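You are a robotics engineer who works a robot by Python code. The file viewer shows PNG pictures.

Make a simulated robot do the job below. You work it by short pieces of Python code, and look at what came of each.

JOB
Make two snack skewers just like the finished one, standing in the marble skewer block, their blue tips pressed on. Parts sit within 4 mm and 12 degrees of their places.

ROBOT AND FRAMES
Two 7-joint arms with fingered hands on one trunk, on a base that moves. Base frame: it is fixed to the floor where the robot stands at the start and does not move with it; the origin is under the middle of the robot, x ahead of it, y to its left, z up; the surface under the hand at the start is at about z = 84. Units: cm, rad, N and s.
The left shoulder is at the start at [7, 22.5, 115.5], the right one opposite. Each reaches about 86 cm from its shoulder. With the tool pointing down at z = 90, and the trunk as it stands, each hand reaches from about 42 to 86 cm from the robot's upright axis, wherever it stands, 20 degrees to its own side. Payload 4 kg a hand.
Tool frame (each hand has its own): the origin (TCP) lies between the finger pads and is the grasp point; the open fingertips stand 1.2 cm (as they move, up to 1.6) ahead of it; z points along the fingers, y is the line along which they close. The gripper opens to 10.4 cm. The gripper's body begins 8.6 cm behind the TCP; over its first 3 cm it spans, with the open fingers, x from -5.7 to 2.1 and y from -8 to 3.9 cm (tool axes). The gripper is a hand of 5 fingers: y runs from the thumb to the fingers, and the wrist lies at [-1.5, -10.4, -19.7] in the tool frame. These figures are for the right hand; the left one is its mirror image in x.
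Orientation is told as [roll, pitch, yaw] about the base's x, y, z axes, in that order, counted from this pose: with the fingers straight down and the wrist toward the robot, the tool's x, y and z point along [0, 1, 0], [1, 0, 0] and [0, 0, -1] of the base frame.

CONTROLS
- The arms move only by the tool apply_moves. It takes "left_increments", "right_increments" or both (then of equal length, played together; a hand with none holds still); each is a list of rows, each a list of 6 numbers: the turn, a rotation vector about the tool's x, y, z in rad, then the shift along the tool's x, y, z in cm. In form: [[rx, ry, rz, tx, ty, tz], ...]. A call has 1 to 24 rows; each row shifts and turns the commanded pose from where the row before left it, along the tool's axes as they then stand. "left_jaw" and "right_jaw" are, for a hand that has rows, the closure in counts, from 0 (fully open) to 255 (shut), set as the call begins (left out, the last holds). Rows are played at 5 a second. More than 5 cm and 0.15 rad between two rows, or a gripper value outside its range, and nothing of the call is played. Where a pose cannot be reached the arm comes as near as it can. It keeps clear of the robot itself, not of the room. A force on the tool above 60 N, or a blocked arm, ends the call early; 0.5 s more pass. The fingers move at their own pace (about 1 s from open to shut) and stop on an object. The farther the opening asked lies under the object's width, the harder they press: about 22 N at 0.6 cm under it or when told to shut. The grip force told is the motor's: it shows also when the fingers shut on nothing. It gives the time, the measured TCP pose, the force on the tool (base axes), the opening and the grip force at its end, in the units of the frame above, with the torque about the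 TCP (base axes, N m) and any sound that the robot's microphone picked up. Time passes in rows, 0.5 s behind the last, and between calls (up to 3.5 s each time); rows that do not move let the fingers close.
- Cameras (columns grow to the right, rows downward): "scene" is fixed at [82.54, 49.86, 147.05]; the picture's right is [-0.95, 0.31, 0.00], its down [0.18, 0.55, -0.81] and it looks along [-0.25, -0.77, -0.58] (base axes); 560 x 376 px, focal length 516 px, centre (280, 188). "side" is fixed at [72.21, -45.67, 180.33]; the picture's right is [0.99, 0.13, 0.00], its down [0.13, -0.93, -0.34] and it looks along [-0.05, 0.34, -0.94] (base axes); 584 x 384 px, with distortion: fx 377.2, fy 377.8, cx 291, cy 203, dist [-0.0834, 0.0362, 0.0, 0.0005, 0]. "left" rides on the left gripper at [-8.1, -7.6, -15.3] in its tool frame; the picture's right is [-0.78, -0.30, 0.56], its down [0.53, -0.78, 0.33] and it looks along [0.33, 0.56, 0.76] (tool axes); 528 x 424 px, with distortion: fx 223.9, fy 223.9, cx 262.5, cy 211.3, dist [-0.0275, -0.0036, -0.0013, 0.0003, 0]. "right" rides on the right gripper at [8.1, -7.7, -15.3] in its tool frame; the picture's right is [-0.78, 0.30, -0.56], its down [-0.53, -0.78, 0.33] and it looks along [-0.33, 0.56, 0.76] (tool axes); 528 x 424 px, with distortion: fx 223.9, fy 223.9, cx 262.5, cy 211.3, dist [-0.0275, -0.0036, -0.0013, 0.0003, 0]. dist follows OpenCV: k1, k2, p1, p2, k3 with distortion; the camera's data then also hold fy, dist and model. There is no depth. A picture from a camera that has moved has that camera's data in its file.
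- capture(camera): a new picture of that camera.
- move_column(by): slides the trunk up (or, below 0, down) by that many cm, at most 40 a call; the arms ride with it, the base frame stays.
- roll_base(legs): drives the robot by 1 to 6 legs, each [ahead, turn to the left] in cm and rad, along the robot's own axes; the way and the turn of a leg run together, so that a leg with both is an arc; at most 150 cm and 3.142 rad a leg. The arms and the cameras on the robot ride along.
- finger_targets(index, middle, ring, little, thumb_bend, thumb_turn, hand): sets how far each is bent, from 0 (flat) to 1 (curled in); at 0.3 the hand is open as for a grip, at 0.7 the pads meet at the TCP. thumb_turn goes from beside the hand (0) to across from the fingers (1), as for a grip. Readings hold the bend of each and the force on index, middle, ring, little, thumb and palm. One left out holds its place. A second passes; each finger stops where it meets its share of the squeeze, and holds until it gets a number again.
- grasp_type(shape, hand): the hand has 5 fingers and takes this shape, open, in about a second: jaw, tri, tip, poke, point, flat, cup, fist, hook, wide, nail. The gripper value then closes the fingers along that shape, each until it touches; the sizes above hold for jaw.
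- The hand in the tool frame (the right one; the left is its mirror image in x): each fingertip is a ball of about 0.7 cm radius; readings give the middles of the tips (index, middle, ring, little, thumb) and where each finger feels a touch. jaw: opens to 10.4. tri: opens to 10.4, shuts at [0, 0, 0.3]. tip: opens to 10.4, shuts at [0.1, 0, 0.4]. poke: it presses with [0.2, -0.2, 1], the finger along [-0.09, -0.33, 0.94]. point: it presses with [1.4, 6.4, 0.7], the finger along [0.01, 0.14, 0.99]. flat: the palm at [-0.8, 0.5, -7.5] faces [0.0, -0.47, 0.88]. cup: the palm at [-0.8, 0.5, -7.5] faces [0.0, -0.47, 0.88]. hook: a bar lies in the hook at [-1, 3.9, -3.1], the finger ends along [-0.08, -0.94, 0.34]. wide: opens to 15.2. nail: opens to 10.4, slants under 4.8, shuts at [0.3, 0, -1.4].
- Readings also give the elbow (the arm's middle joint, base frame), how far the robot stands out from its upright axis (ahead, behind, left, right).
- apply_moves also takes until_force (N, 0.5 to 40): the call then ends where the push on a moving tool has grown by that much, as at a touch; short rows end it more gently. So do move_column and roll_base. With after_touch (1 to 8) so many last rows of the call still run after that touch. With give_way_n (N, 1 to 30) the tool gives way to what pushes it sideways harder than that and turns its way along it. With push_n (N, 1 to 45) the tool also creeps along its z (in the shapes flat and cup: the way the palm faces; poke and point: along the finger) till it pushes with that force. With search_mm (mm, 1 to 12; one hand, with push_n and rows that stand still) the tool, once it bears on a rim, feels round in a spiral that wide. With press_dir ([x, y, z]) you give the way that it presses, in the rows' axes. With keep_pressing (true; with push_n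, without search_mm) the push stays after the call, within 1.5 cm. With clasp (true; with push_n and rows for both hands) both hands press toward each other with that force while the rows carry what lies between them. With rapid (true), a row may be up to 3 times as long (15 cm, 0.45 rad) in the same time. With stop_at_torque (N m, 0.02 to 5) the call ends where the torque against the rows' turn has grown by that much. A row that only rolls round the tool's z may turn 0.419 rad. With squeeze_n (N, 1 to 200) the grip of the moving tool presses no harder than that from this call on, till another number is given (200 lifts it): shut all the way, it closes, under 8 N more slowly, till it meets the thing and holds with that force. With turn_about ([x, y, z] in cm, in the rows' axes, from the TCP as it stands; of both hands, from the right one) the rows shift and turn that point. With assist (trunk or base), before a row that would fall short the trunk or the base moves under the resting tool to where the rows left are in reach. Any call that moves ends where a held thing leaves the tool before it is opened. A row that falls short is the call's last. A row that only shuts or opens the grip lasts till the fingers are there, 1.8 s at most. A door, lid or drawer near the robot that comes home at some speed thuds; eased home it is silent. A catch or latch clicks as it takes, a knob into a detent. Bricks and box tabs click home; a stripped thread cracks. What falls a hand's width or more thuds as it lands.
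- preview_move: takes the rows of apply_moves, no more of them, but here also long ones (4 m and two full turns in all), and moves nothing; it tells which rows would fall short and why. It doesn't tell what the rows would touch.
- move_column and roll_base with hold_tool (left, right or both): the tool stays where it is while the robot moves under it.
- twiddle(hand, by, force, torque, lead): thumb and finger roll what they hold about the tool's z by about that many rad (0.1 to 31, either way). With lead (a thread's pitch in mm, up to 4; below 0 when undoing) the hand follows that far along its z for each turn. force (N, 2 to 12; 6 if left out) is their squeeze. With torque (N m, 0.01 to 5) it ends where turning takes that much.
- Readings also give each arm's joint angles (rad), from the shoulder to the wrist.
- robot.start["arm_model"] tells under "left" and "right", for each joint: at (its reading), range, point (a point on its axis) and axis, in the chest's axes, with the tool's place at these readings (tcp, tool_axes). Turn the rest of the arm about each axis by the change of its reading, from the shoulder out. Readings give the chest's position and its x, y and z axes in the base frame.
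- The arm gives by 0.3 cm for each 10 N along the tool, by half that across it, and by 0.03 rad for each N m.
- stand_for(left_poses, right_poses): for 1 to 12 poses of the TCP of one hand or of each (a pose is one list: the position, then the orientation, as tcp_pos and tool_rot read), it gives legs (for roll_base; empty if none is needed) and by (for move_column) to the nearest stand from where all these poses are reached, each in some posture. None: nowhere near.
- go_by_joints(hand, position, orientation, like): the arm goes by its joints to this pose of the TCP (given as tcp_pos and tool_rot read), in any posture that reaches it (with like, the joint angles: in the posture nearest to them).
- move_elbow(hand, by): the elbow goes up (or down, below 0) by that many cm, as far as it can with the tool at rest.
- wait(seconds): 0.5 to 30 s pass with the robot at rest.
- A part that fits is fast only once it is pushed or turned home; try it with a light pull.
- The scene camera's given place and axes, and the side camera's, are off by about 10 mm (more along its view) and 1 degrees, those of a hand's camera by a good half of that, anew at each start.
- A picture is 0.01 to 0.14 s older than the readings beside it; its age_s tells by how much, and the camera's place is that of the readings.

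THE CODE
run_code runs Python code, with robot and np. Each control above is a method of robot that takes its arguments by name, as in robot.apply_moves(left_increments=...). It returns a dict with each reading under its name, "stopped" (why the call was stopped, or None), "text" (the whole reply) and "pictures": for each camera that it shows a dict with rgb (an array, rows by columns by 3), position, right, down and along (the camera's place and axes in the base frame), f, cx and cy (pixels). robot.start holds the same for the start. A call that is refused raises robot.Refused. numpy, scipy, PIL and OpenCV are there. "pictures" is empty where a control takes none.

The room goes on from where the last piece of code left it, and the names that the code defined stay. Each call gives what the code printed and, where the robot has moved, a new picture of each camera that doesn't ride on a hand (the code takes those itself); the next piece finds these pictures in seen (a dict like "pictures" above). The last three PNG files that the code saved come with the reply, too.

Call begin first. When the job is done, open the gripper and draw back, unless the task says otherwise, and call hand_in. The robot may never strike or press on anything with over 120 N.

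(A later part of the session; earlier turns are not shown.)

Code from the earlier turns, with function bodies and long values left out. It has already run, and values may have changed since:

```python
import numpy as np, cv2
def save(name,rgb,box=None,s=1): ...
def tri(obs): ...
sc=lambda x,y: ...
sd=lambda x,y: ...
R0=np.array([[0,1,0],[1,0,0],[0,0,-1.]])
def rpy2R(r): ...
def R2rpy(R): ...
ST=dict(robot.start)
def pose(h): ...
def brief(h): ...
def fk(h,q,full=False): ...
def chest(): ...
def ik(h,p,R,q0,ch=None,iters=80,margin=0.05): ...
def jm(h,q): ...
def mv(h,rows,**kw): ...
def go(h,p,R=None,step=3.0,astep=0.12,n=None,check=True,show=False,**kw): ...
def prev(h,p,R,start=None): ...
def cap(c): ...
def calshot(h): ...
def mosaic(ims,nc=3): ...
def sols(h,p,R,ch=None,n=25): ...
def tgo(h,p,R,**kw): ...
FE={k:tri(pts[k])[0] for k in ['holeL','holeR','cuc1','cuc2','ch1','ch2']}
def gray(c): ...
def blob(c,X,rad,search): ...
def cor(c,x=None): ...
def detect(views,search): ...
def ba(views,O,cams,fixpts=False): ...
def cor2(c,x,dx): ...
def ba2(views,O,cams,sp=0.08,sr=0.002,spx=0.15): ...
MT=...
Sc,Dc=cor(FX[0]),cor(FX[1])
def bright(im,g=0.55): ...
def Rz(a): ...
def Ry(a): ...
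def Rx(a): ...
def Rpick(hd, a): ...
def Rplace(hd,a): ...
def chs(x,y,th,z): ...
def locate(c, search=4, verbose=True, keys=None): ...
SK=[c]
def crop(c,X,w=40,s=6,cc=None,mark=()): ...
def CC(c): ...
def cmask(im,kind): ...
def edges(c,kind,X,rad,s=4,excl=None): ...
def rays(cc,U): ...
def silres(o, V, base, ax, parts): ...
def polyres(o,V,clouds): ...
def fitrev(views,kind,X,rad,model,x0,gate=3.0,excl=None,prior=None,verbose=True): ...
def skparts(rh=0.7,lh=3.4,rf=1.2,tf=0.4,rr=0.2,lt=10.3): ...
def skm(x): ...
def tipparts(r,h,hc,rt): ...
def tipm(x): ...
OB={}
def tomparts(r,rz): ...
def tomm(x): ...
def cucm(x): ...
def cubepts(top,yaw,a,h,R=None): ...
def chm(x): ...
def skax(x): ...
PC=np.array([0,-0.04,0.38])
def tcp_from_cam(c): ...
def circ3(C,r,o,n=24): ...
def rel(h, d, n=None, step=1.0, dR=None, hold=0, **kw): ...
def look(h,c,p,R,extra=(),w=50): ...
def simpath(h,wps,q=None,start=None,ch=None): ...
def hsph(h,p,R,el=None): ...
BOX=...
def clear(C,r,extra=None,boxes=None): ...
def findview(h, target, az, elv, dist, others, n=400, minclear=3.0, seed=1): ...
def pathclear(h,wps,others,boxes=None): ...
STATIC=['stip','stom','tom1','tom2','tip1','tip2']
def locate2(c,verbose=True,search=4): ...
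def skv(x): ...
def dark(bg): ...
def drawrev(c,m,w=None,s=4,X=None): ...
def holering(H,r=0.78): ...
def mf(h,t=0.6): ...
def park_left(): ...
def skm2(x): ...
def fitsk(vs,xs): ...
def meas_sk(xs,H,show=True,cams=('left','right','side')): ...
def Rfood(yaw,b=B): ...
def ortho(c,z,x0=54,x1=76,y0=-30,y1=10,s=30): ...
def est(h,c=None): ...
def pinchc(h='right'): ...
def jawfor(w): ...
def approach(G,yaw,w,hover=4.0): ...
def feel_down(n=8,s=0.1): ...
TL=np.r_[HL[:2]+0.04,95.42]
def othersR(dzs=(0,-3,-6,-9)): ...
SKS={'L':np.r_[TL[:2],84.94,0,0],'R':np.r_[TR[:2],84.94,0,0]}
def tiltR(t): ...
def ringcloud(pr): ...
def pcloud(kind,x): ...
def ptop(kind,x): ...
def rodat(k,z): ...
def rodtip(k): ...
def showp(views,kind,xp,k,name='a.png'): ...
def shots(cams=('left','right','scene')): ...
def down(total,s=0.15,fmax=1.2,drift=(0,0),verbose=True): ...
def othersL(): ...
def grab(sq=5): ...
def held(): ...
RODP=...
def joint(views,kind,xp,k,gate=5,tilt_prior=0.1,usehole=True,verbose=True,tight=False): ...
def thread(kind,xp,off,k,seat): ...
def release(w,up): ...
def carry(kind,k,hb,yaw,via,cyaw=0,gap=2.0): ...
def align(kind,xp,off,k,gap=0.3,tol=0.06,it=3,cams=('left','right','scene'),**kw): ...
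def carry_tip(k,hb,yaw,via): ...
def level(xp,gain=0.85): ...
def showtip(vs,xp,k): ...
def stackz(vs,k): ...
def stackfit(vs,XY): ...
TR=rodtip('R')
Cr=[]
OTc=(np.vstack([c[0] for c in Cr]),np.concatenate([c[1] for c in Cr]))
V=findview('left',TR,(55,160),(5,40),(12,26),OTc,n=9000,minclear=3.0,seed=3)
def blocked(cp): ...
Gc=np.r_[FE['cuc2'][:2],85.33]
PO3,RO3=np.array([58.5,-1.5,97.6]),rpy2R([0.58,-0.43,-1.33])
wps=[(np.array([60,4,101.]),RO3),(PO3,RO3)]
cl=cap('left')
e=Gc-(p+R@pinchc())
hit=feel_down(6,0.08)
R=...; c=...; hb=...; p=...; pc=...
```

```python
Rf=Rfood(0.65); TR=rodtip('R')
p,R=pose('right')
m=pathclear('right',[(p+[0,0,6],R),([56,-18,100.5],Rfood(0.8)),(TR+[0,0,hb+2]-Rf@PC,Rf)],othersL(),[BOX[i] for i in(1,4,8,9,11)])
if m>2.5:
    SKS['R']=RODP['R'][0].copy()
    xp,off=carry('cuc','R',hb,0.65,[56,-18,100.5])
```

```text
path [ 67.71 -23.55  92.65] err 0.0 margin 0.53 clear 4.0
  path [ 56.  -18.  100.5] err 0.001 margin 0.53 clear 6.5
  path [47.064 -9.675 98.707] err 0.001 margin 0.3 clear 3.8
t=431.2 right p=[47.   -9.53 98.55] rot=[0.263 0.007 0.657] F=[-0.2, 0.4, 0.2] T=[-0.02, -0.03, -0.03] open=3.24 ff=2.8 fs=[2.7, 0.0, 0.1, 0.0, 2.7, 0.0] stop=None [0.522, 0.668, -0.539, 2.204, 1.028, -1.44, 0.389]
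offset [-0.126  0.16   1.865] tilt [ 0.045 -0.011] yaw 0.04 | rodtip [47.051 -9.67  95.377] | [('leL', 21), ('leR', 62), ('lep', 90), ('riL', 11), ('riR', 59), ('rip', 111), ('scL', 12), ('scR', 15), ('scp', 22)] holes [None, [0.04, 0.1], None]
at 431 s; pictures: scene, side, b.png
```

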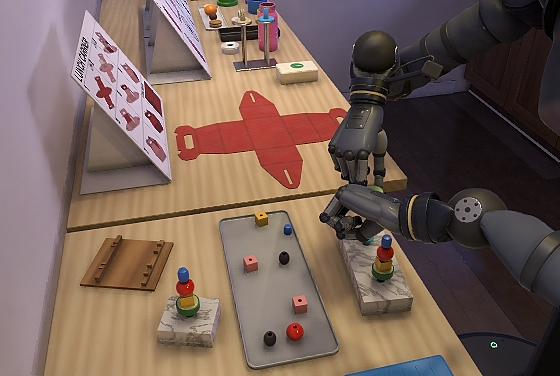

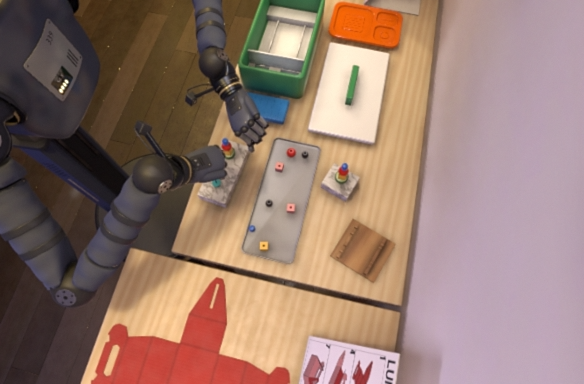

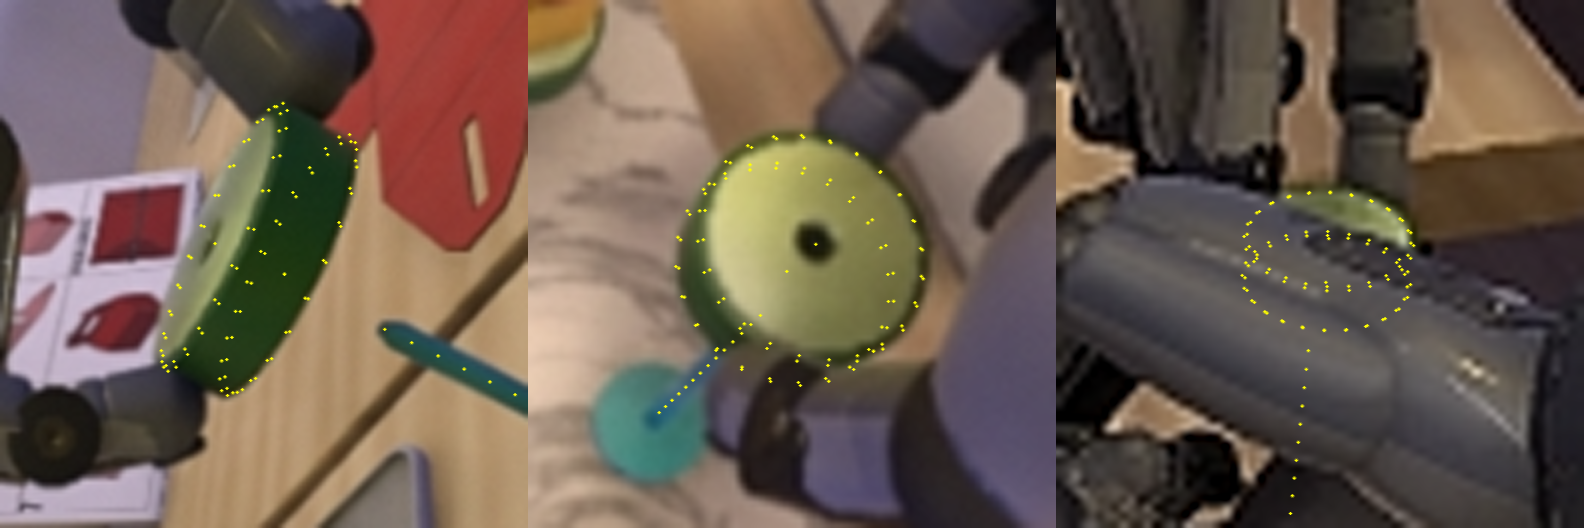

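```python
SKLfin=SKS['L'].copy(); SKS['L']=np.r_[48,300,-500,0,0]; RODP['L']=(SKS['L'].copy(),RODP['L'][1])
RODP['R']=(np.r_[47.02,-9.61,84.94,0,0],np.array([.04,.04,.03,.005,.005])); SKS['R']=RODP['R'][0].copy()
vs=shots(('left','right')); xp,off=joint(vs,'cuc',xp,'R')
xp,off=align('cuc',xp,off,'R',tight=True,it=3,tol=0.08,cams=('left','right'))
if np.linalg.norm(off[:2])<0.11:
    xp,ok=thread('cuc',xp,off*[0.6,0.6,1],'R',88.56)
    vs=shots(('left','right')); [locate2(v,False) for v in vs[:2]]; showp(vs,'cuc',xp,'R','b.png')
```

```text
offset [-0.093  0.149  1.873] tilt [ 0.033 -0.014] yaw -0.01 | rodtip [47.025 -9.634 95.402] | [('leR', 62), ('lep', 87), ('riR', 59), ('rip', 110)] holes [None, [0.01, 0.12]]
offset [ 0.049 -0.028  0.331] tilt [0.015 0.007] yaw 0.05 | rodtip [47.017 -9.634 95.394] | [('leR', 79), ('lep', 79), ('riR', 45), ('rip', 96)] holes [None, [0.04, -0.02]]
t=432.8 right p=[47.15 -9.59 97.07] rot=[0.263 0.007 0.657] F=[0.0, -0.5, -0.3] T=[-0.02, 0.02, 0.02] open=3.24 ff=3.0 fs=[2.6, 0.0, 0.0, 0.0, 2.7, 0.0] stop=None
0.2 [47.25, -9.71, 96.9] [-0.09  0.29  0.  ] [2.7, 2.8] 3.24  []
0.4 [46.96, -9.81, 96.72] [ 0.25 -0.07 -0.23] [2.7, 2.6] 3.24  []
0.6 [47.07, -9.76, 96.38] [0.19 0.15 0.01] [2.8, 2.6] 3.24  []
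0.8 [47.18, -9.6, 96.21] [-0.38  0.1  -0.23] [2.7, 2.8] 3.24  []
0.93 [47.17, -9.74, 96.0] [-0.08  0.03 -0.46] [2.7, 2.6] 3.24  []
0.5 [47.14, -9.75, 95.44] [-0.06  0.19 -0.17] [2.7, 2.7] 3.24  []
1.0 [47.15, -9.7, 95.12] [-0.28  0.04 -0.01] [2.7, 2.6] 3.24  []
1.5 [47.01, -9.5, 94.53] [ 0.22  0.03 -0.21] [2.8, 2.7] 3.24  []
0.75 [47.03, -9.77, 93.84] [ 0.12 -0.08 -0.08] [2.7, 2.7] 3.24  []
1.5 [47.11, -9.68, 93.23] [-0.03 -0.21  0.25] [2.6, 2.7] 3.24  []
2.25 [47.1, -9.55, 92.49] [-0.07 -0.18 -0.12] [2.7, 2.6] 3.24  []
3.0 [47.04, -9.77, 91.66] [ 0.27  0.09 -0.07] [2.7, 2.6] 3.24  []
3.75 [47.02, -9.74, 90.73] [ 0.09  0.01 -0.22] [2.7, 2.7] 3.24  []
4.43 [46.99, -9.64, 90.27] [-0.46 -0.24 -0.07] [2.7, 2.7] 3.24  []
0.15 [47.04, -9.7, 90.09] [-0.04 -0.09 -0.06] [2.7, 2.7] 3.24  []
0.3 [47.14, -9.56, 89.93] [0.48 0.03 0.05] [2.6, 2.7] 3.24  []
0.45 [46.98, -9.63, 89.78] [0.24 0.32 1.74] [3.2, 2.8] 3.23  []
bottom now 88.43419988052366 contact True
at 460 s; pictures: scene, side, a.png, b.png
```

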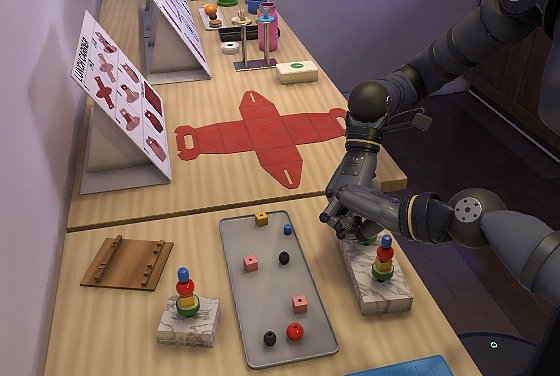

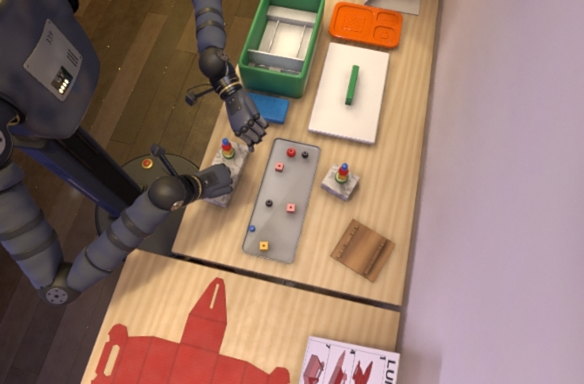

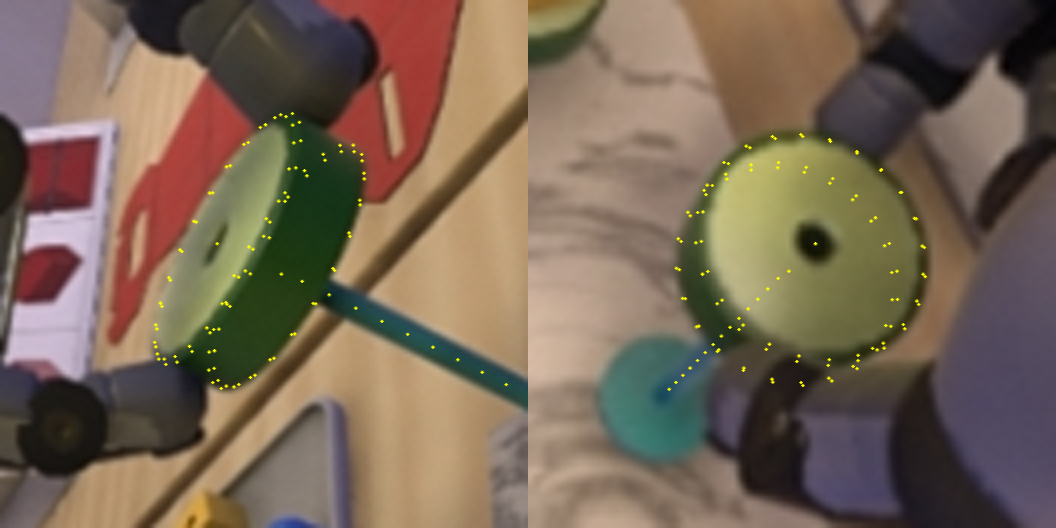

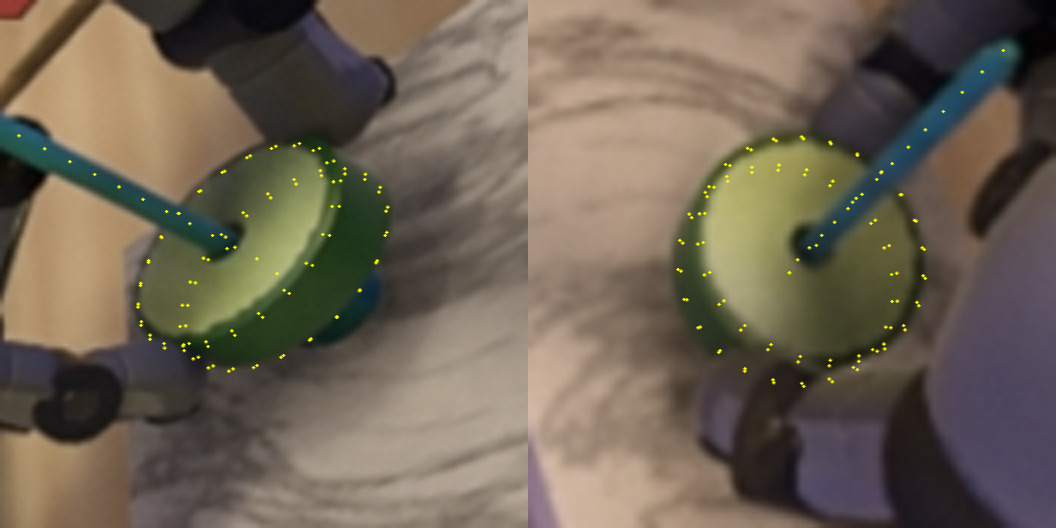

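```python
release(4.4,9.6)
Gch=np.r_[FE['ch2'][:2],85.52]
tgo('right',[55,-20,101],Rfood(0.4))
e=approach(Gch,0.14,3.2)
rel('right',e*[0.7,0.7,1],n=2,hold=2)
p,R,c=est('right'); e=Gch-(p+R@pinchc()); print(e,brief('right')); save('a.png',look('right',c,p,R,[Gch[None]]))
Rb=Rfood(-0.03); p,R=pose('right')
pathclear('right',[(p+[0,0,7],R),([55,-18,100.8],Rfood(0.05)),(TR+[0,0,3.2]-Rb@PC,Rb),(TR+[0,0,-4.6]-Rb@PC,Rb)],othersL(),[BOX[i] for i in(1,4,8,9,11)]);
```

```text
t=466.7 right p=[47.05 -9.77 99.36] rot=[0.263 0.006 0.658] F=[0.0, -0.4, -0.1] T=[-0.02, 0.0, -0.01] open=4.43 ff=0.0 fs=[0.0, 0.1, 0.1, 0.1, 0.0, 0.0] stop=None
hover error [-0.033  0.115 -4.023] 3.23 [0.463, 0.693, -0.412, 1.684, 0.86, -1.145, 0.347]
low error [-0.082  0.073 -0.588] t=473.2 right p=[ 62.14 -24.31  86.34] rot=[0.261 0.002 0.139] F=[1.4, 0.9, -0.3] T=[0.02, 0.0, 0.0] open=3.23 ff=0.1 fs=[0.0, 0.1, 0.0, 0.0, 0.0, 0.1] stop=None
[-0.018 -0.034  0.071] t=474.2 right p=[ 62.08 -24.13  85.71] rot=[0.259 0.002 0.139] F=[0.4, -0.6, 0.2] T=[0.01, -0.04, -0.02] open=3.23 ff=0.1 fs=[0.1, 0.0, 0.0, 0.0, 0.0, 0.1] stop=None
  path [ 62.08 -24.13  92.71] err 0.0 margin 0.78 clear 2.2
  path [ 55.  -18.  100.8] err 0.001 margin 0.37 clear 8.6
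  path [47.009 -9.72  98.937] err 0.001 margin 0.11 clear 5.9
  path [47.009 -9.72  91.137] err 0.0 margin 0.11 clear 5.4
at 474 s; pictures: scene, side, a.png
```

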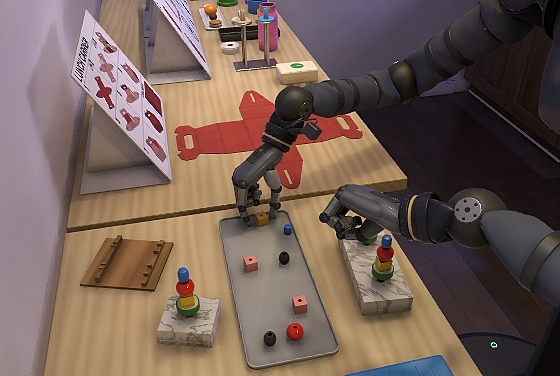

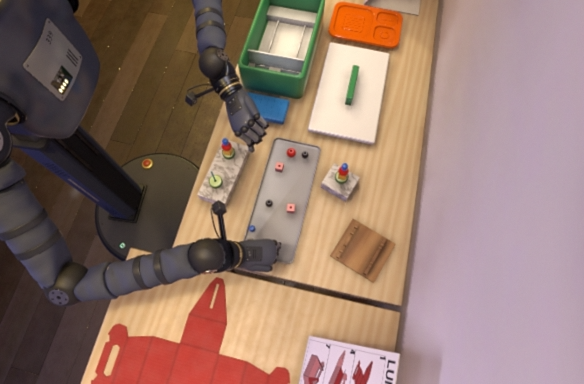

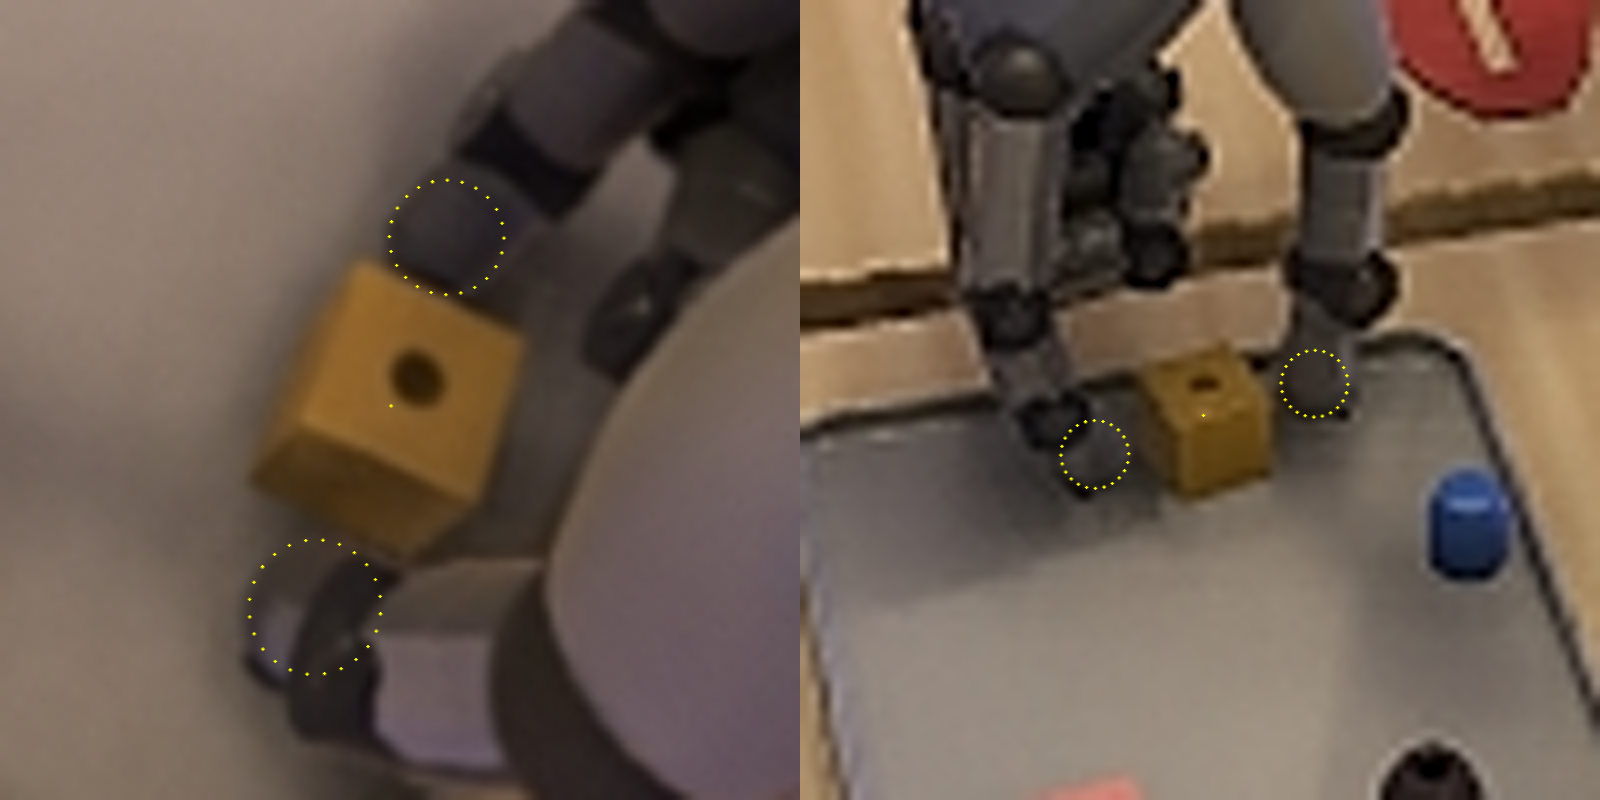

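```python
rel('right',[0,0,0.08],n=1,hold=1)
del FE['ch2']; pc=grab(5); hb=pc[2]-84.42; print(pc)
if held():
    xp,off=carry('ch','R',hb,0.0,[55,-18,100.8],cyaw=0.0)
    xp,off=align('ch',xp,off,'R',tight=True,it=3,tol=0.08,cams=('left','right'))
```

```text
t=476.9 right p=[ 62.08 -24.14  85.83] rot=[0.261 0.002 0.139] F=[0.0, -0.1, -0.5] T=[0.0, 0.05, 0.02] open=1.74 ff=5.1 fs=[4.2, 0.0, 0.0, 0.1, 4.2, 0.0] stop=None [[-0.03, 0.91, 0.36], None, None, None, [0.07, -1.1, 0.32]]
t=478.0 right p=[ 62.18 -24.12  86.88] rot=[0.261 0.002 0.139] F=[0.6, -0.2, -0.2] T=[0.02, -0.02, 0.0] open=1.74 ff=4.6 fs=[4.4, 0.1, 0.0, 0.0, 4.2, 0.0] stop=None [[-0.02, 0.92, 0.38], None, None, None, [0.07, -1.06, 0.29]]
[ 61.99  -24.076  85.551]
t=483.9 right p=[46.99 -9.79 98.92] rot=[ 0.263  0.003 -0.004] F=[-0.4, -0.8, 0.1] T=[0.01, -0.02, 0.02] open=1.74 ff=5.0 fs=[4.3, 0.0, 0.0, 0.0, 4.3, 0.1] stop=None [0.456, 0.552, -0.618, 2.4, 0.456, -1.719, 1.049]
offset [ 0.003 -0.072  2.007] tilt [-0.01  -0.015] yaw 0.01 | rodtip [46.939 -9.597 95.422] | [('leR', 84), ('lep', 63), ('riR', 21), ('rip', 72), ('scp', 24)] holes [None, [0.08, -0.12], [-0.09, -0.01]]
offset [ 0.13  -0.129  0.367] tilt [0.007 0.011] yaw 0.04 | rodtip [46.934 -9.588 95.412] | [('leR', 81), ('lep', 63), ('riR', 12), ('rip', 74)] holes [None, [0.02, -0.14]]
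offset [-0.057 -0.058  0.252] tilt [-0.006  0.013] yaw 0.03 | rodtip [46.94  -9.595 95.409] | [('leR', 78), ('lep', 63), ('riR', 10), ('rip', 70)] holes [None, [-0.0, -0.15]]
offset [-0.026  0.045  0.309] tilt [-0.001  0.012] yaw 0.02 | rodtip [46.948 -9.595 95.409] | [('leR', 79), ('lep', 63), ('rip', 73)] holes [None, [0.01, -0.19]]
t=487.0 right p=[46.88 -9.62 97.07] rot=[ 0.263  0.005 -0.004] F=[0.1, 0.0, 0.3] T=[-0.02, -0.01, 0.0] open=1.74 ff=5.0 fs=[4.2, 0.0, 0.0, 0.0, 4.3, 0.1] stop=None
at 487 s; pictures: scene, side, b.png, a.png
```

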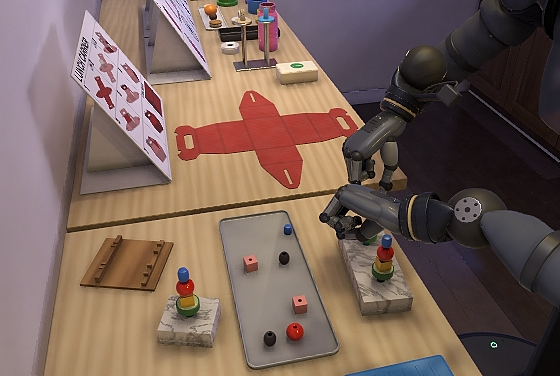

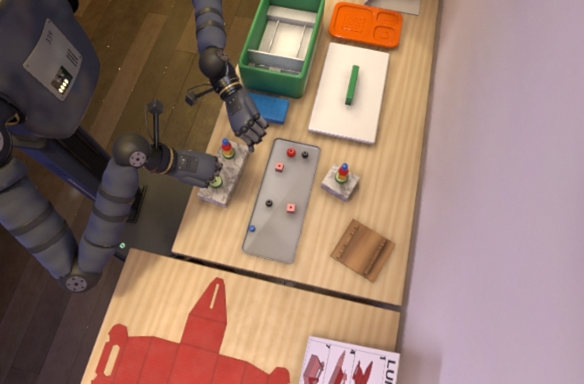

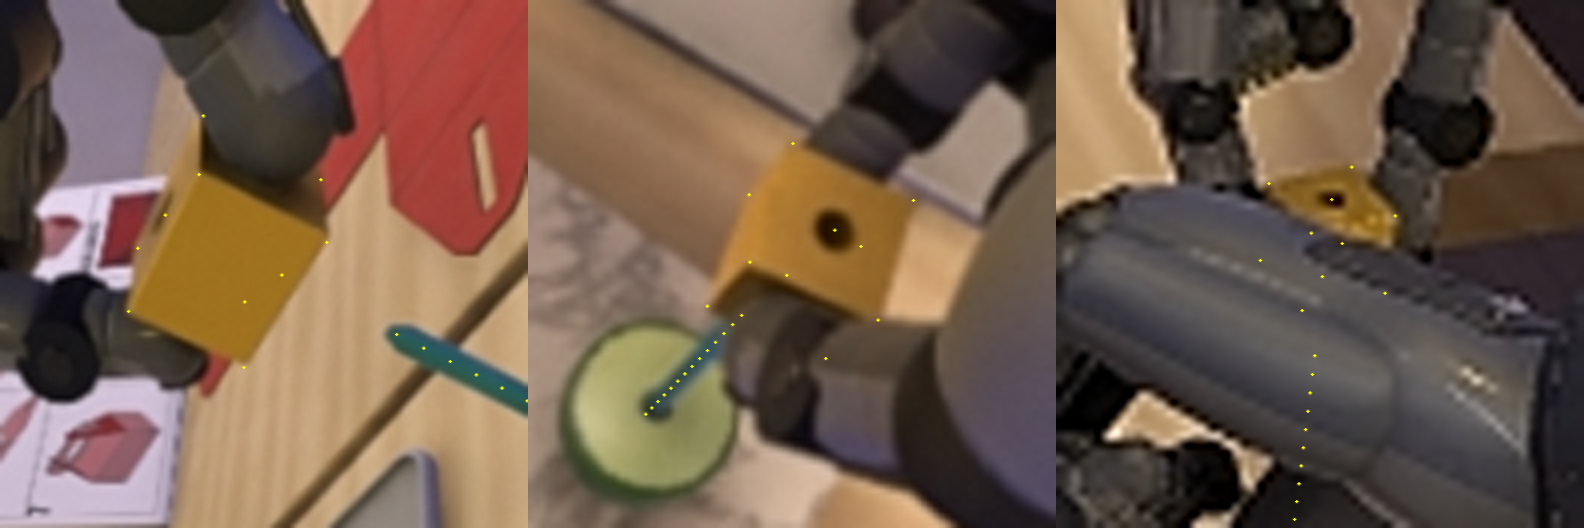

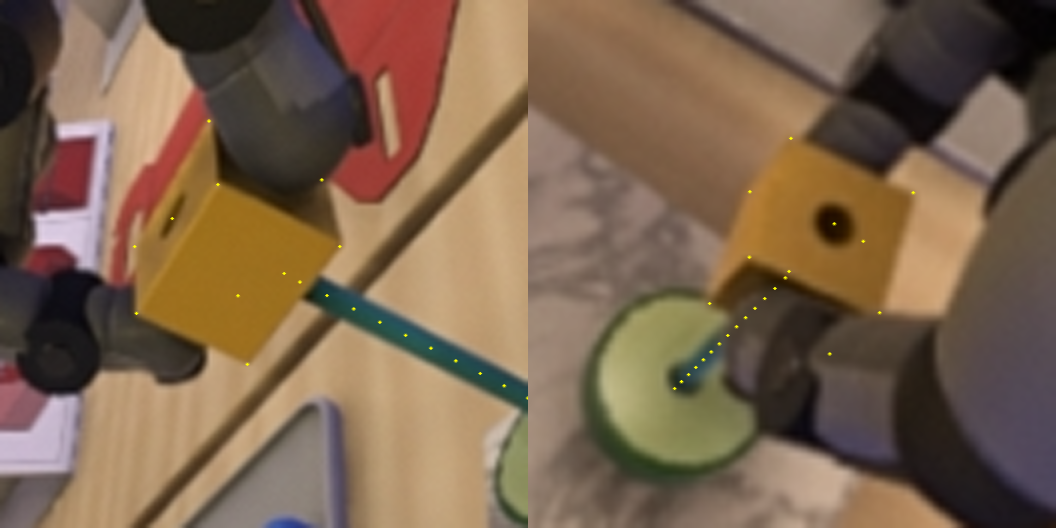

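```python
xp,ok=thread('ch',xp,off*[0.6,0.6,1],'R',89.7)
vs=shots(('left','right')); [locate2(v,False) for v in vs[:2]]; showp(vs,'ch',xp,'R')
```

```text
0.2 [47.0, -9.69, 96.96] [-0.12  0.02 -0.03] [4.3, 4.4] 1.74  []
0.4 [47.09, -9.6, 96.68] [ 0.08 -0.17  0.08] [4.4, 4.3] 1.74  []
0.6 [46.94, -9.75, 96.54] [ 0.19 -0.1  -0.16] [4.4, 4.4] 1.74  []
0.8 [46.96, -9.72, 96.35] [-0.01 -0.04  0.02] [4.3, 4.3] 1.74  []
0.91 [46.97, -9.66, 96.22] [-0.11  0.33  0.03] [4.2, 4.3] 1.74  []
0.5 [46.98, -9.7, 95.79] [ 0.22 -0.34  0.06] [4.2, 4.2] 1.74  []
1.0 [46.93, -9.64, 95.27] [-0.14 -0.05 -0.16] [4.3, 4.3] 1.74  []
1.5 [46.99, -9.67, 94.7] [-0.1  -0.18 -0.25] [4.3, 4.3] 1.74  []
0.75 [47.01, -9.68, 93.94] [ 0.07  0.37 -0.25] [4.2, 4.2] 1.74  []
1.5 [46.95, -9.66, 93.3] [ 0.29  0.12 -0.15] [4.3, 4.4] 1.74  []
2.25 [46.95, -9.62, 92.47] [-0.21  0.39 -0.38] [4.3, 4.3] 1.74  []
3.0 [46.94, -9.58, 91.77] [ 0.   -0.09 -0.19] [4.3, 4.3] 1.74  []
3.31 [46.99, -9.44, 91.56] [-0.21 -0.32 -0.26] [4.2, 4.3] 1.74  []
0.15 [46.9, -9.52, 91.32] [ 0.16 -0.15  0.27] [4.3, 4.3] 1.74  []
0.3 [46.9, -9.52, 91.26] [ 0.49 -0.2   0.66] [4.4, 4.3] 1.74  []
0.45 [46.96, -9.56, 91.06] [-0.02  0.05  2.02] [4.6, 4.5] 1.75  []
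bottom now 89.70748551865879 contact True
at 512 s; pictures: scene, side, a.png
```

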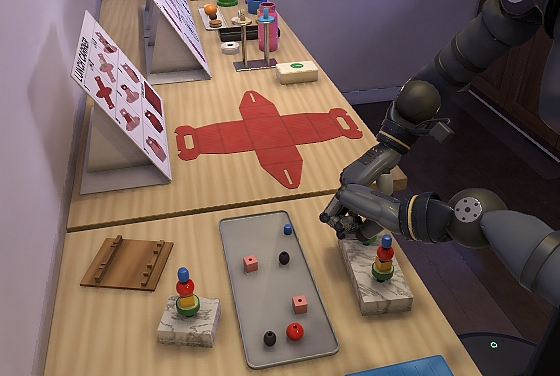

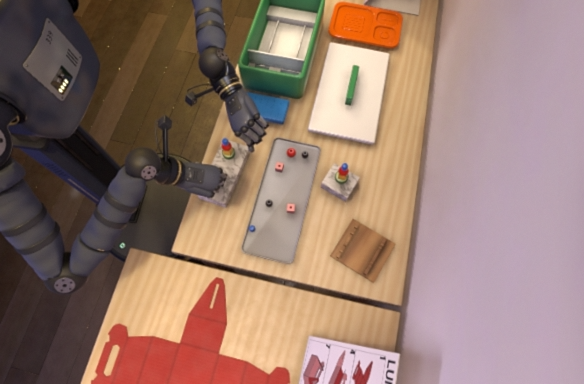

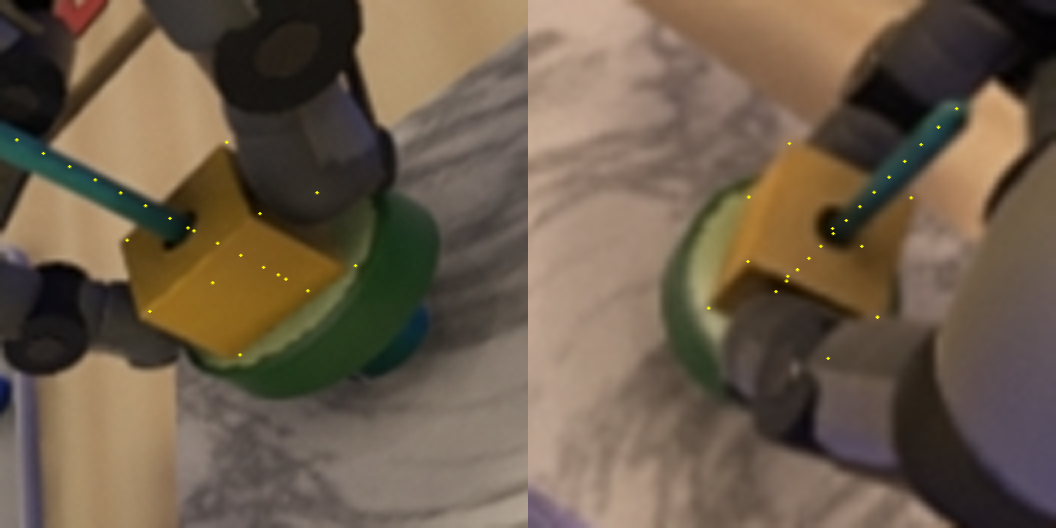

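```python
release(3.3,8.6)
tgo('right',[53,-15,102],Rfood(0.6))
tgo('left',[60,4,103],RO3,step=1.5); tgo('left',[56,22,116],rpy2R([0.2,-0.2,-1.0]))
Gt=np.r_[OB['tom1'][:2],85.5]; Ra=Rfood(1.2)
m=pathclear('right',[([62,-8,102],Rfood(1.0)),(Gt-Ra@PC+[0,0,10],Ra),(Gt-Ra@PC,Ra)],othersL(),[BOX[i] for i in(4,5,7,8,9,11,12)])
if m>2:
    tgo('right',[62,-8,102],Rfood(1.0))
    e=approach(Gt,1.2,3.5)
    rel('right',e*[0.7,0.7,1],n=2,hold=2)
    p,R,c=est('right'); e=Gt-(p+R@pinchc()); print(e,brief('right')); save('a.png',look('right',c,p,R,[Gt[None]]))
```

```text
t=517.6 right p=[46.87 -9.65 99.72] rot=[ 0.263  0.003 -0.004] F=[0.8, 0.1, 0.1] T=[0.01, -0.03, 0.01] open=3.33 ff=0.1 fs=[0.1, 0.1, 0.0, 0.0, 0.0, 0.1] stop=None
  path [ 62.  -8. 102.] err 0.001 margin 0.48 clear 6.8
  path [65.156  3.59  95.867] err 0.001 margin 0.47 clear 4.9
  path [65.156  3.59  85.867] err 0.001 margin 0.41 clear -1.2
at 523 s; pictures: scene, side
```

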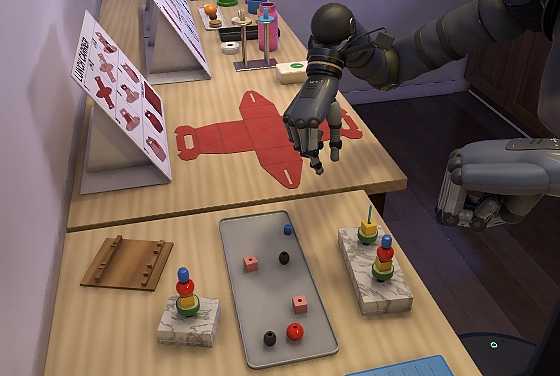

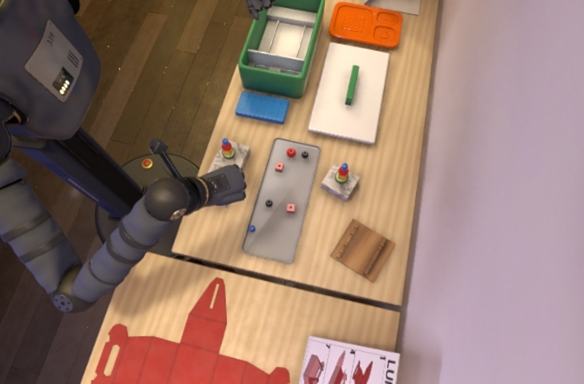

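```python
c=SK[0]; cc=CC(c)
for a_,b_ in [((309,131),(146,128)),((376,143),(238,160))]: print('lid corner',tri([(Dc,a_),(cc,b_)]))
print('olive top',tri([(Sc,sc(839,577)),(Dc,sd(626,168)),(cc,(142.5,165))]))
BOX[7]=([71.5,8.5,84],[94,42,87.5])
BT=np.radians(5)
def Rfood(yaw,b=None): return Rz(yaw)@Rx(BT if b is None else b)@R0
Ra=Rfood(1.2)
m=pathclear('right',[([62,-8,102],Rfood(1.0)),(Gt-Ra@PC+[0,0,10],Ra),(Gt-Ra@PC,Ra)],othersL(),[BOX[i] for i in(4,5,7,8,9,11,12)])
if m>1.5:
    tgo('right',[62,-8,102],Rfood(1.0))
    e=approach(Gt,1.2,3.5)
    p,R,c=est('right'); save('a.png',look('right',c,p,R,[Gt[None]]))
```

```text
lid corner (array([69.107, 11.07 , 86.03 ]), [[-0.6, -0.6], [1.0, 1.2]])
lid corner (array([88.959, 11.309, 84.087]), [[-0.1, -0.7], [0.1, 0.8]])
olive top (array([69.002,  3.498, 86.283]), [[-0.2, 0.1], [-0.3, -0.0], [0.3, 0.0]])
  path [ 62.  -8. 102.] err 0.001 margin 0.51 clear 6.8
  path [65.095  3.614 95.879] err 0.001 margin 0.52 clear 5.8
  path [65.095  3.614 85.879] err 0.0 margin 0.49 clear 2.0
hover error [ 0.072 -0.114 -4.046] 3.53 [0.946, 0.099, -0.803, 1.068, 1.101, -1.244, -0.571]
low error [-0.018  0.057 -0.409] t=529.6 right p=[65.11  3.56 86.37] rot=[0.089 0.005 1.197] F=[-1.1, -0.3, -0.5] T=[-0.02, -0.01, -0.02] open=3.53 ff=0.0 fs=[0.0, 0.1, 0.0, 0.0, 0.1, 0.0] stop=None
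at 530 s; pictures: scene, side, a.png
```

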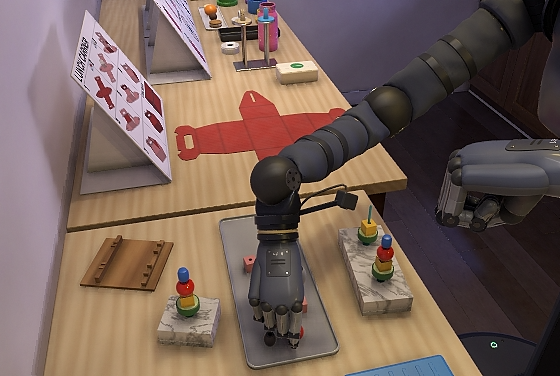

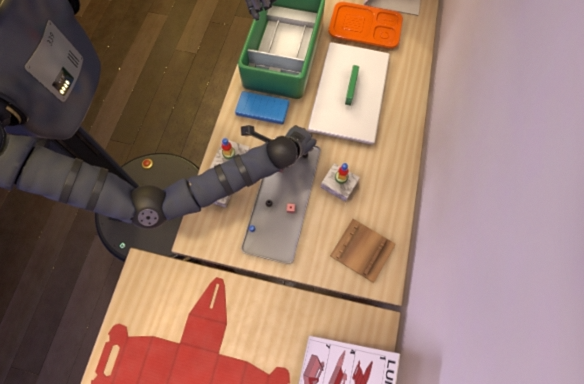

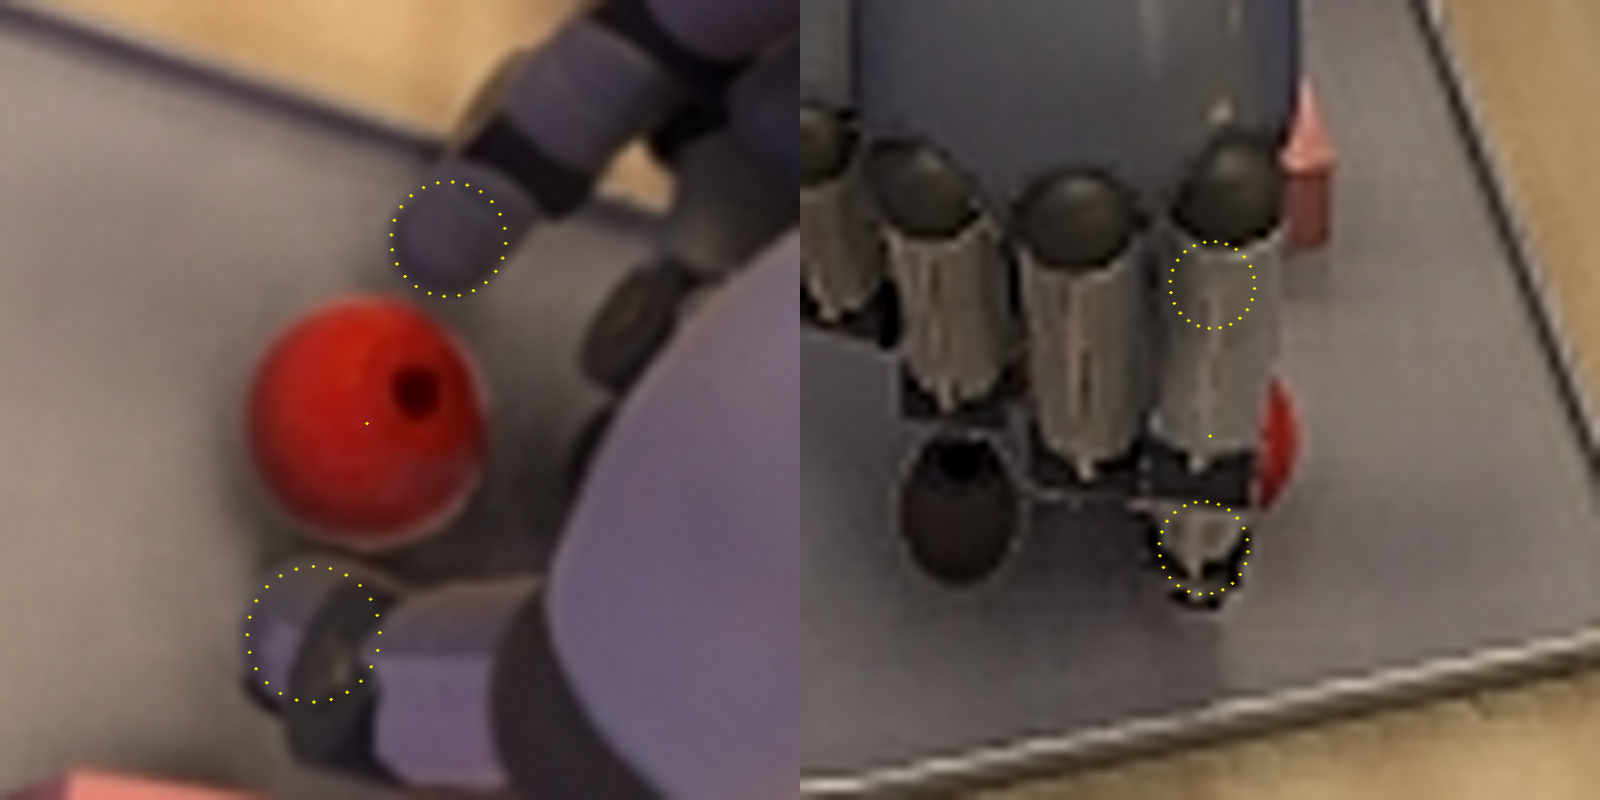

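```python
rel('right',e*[0.7,0.7,1],n=2,hold=2)
p,R,c=est('right'); e=Gt-(p+R@pinchc()); print(e)
if np.linalg.norm(e)>0.12: rel('right',e*0.7,n=1,hold=2)
STATIC.remove('tom1'); pc=grab(5); hb=pc[2]-84.43; print(pc)
p,R,c=est('right'); save('c.png',look('right',c,p,R))
if held():
    rel('right',[0,0,7],step=1.0)
    tgo('right',[62,-8,101],Rfood(1.0),step=1.5,astep=0.06); tgo('right',[55,-17,101],Rfood(0.8),step=1.5,astep=0.06); print(brief('right'))
    tgo('left',[60,4,103],RO3); tgo('left',PO3,RO3,step=1.5)
    Rf=Rfood(0.65); TR=rodtip('R')
    m=pathclear('right',[(TR+[0,0,hb+2]-Rf@PC,Rf),(TR+[0,0,-2.7]-Rf@PC,Rf)],othersL(),[BOX[11]])
    if m>2 and held():
        tgo('right',TR+[0,0,hb+2]-Rf@PC,Rf,step=1.5,astep=0.06); mv('right',[[0]*6]*2)
        vs=shots(); p,R=pose('right')
        xp,off=joint(vs,'tom',np.r_[p+R@pinchc()-[0,0,hb],0,0,0],'R',gate=7); showp(vs,'tom',xp,'R','b.png')
```

```text
[-0.035  0.073  0.038]
t=532.3 right p=[65.1   3.54 85.9 ] rot=[0.087 0.005 1.197] F=[-1.2, -0.5, 1.0] T=[0.01, 0.01, -0.01] open=1.95 ff=4.9 fs=[4.6, 0.1, 0.1, 0.0, 4.6, 0.0] stop=None [[-0.06, 1.19, 0.39], None, None, None, [-0.01, -1.43, 0.41]]
t=533.6 right p=[65.37  3.67 87.12] rot=[0.087 0.005 1.197] F=[1.1, 0.4, 0.5] T=[-0.01, -0.02, -0.01] open=2.09 ff=5.2 fs=[4.8, 0.1, 0.0, 0.0, 4.6, 0.0] stop=None [[-0.04, 1.21, 0.4], None, None, None, [-0.08, -1.41, 0.31]]
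[65.032  3.46  85.624]
t=539.6 right p=[ 55.   -16.82 101.21] rot=[ 0.081 -0.003  0.808] F=[-0.4, 0.0, 0.1] T=[0.03, -0.03, 0.01] open=2.09 ff=5.2 fs=[4.6, 0.1, 0.0, 0.0, 4.6, 0.1] stop=None
  path [46.999 -9.597 98.981] err 0.001 margin 0.23 clear 3.4
  path [46.999 -9.597 93.087] err 0.0 margin 0.23 clear 3.4
offset [-0.095 -0.088  1.961] tilt [-0.033 -0.026] yaw -0.0 | rodtip [47.012 -9.669 95.442] | [('leR', 63), ('lep', 94), ('riR', 35), ('rip', 76), ('scp', 19)] holes [None, [-0.02, -0.03], None]
at 546 s; pictures: scene, side, c.png, b.png
```

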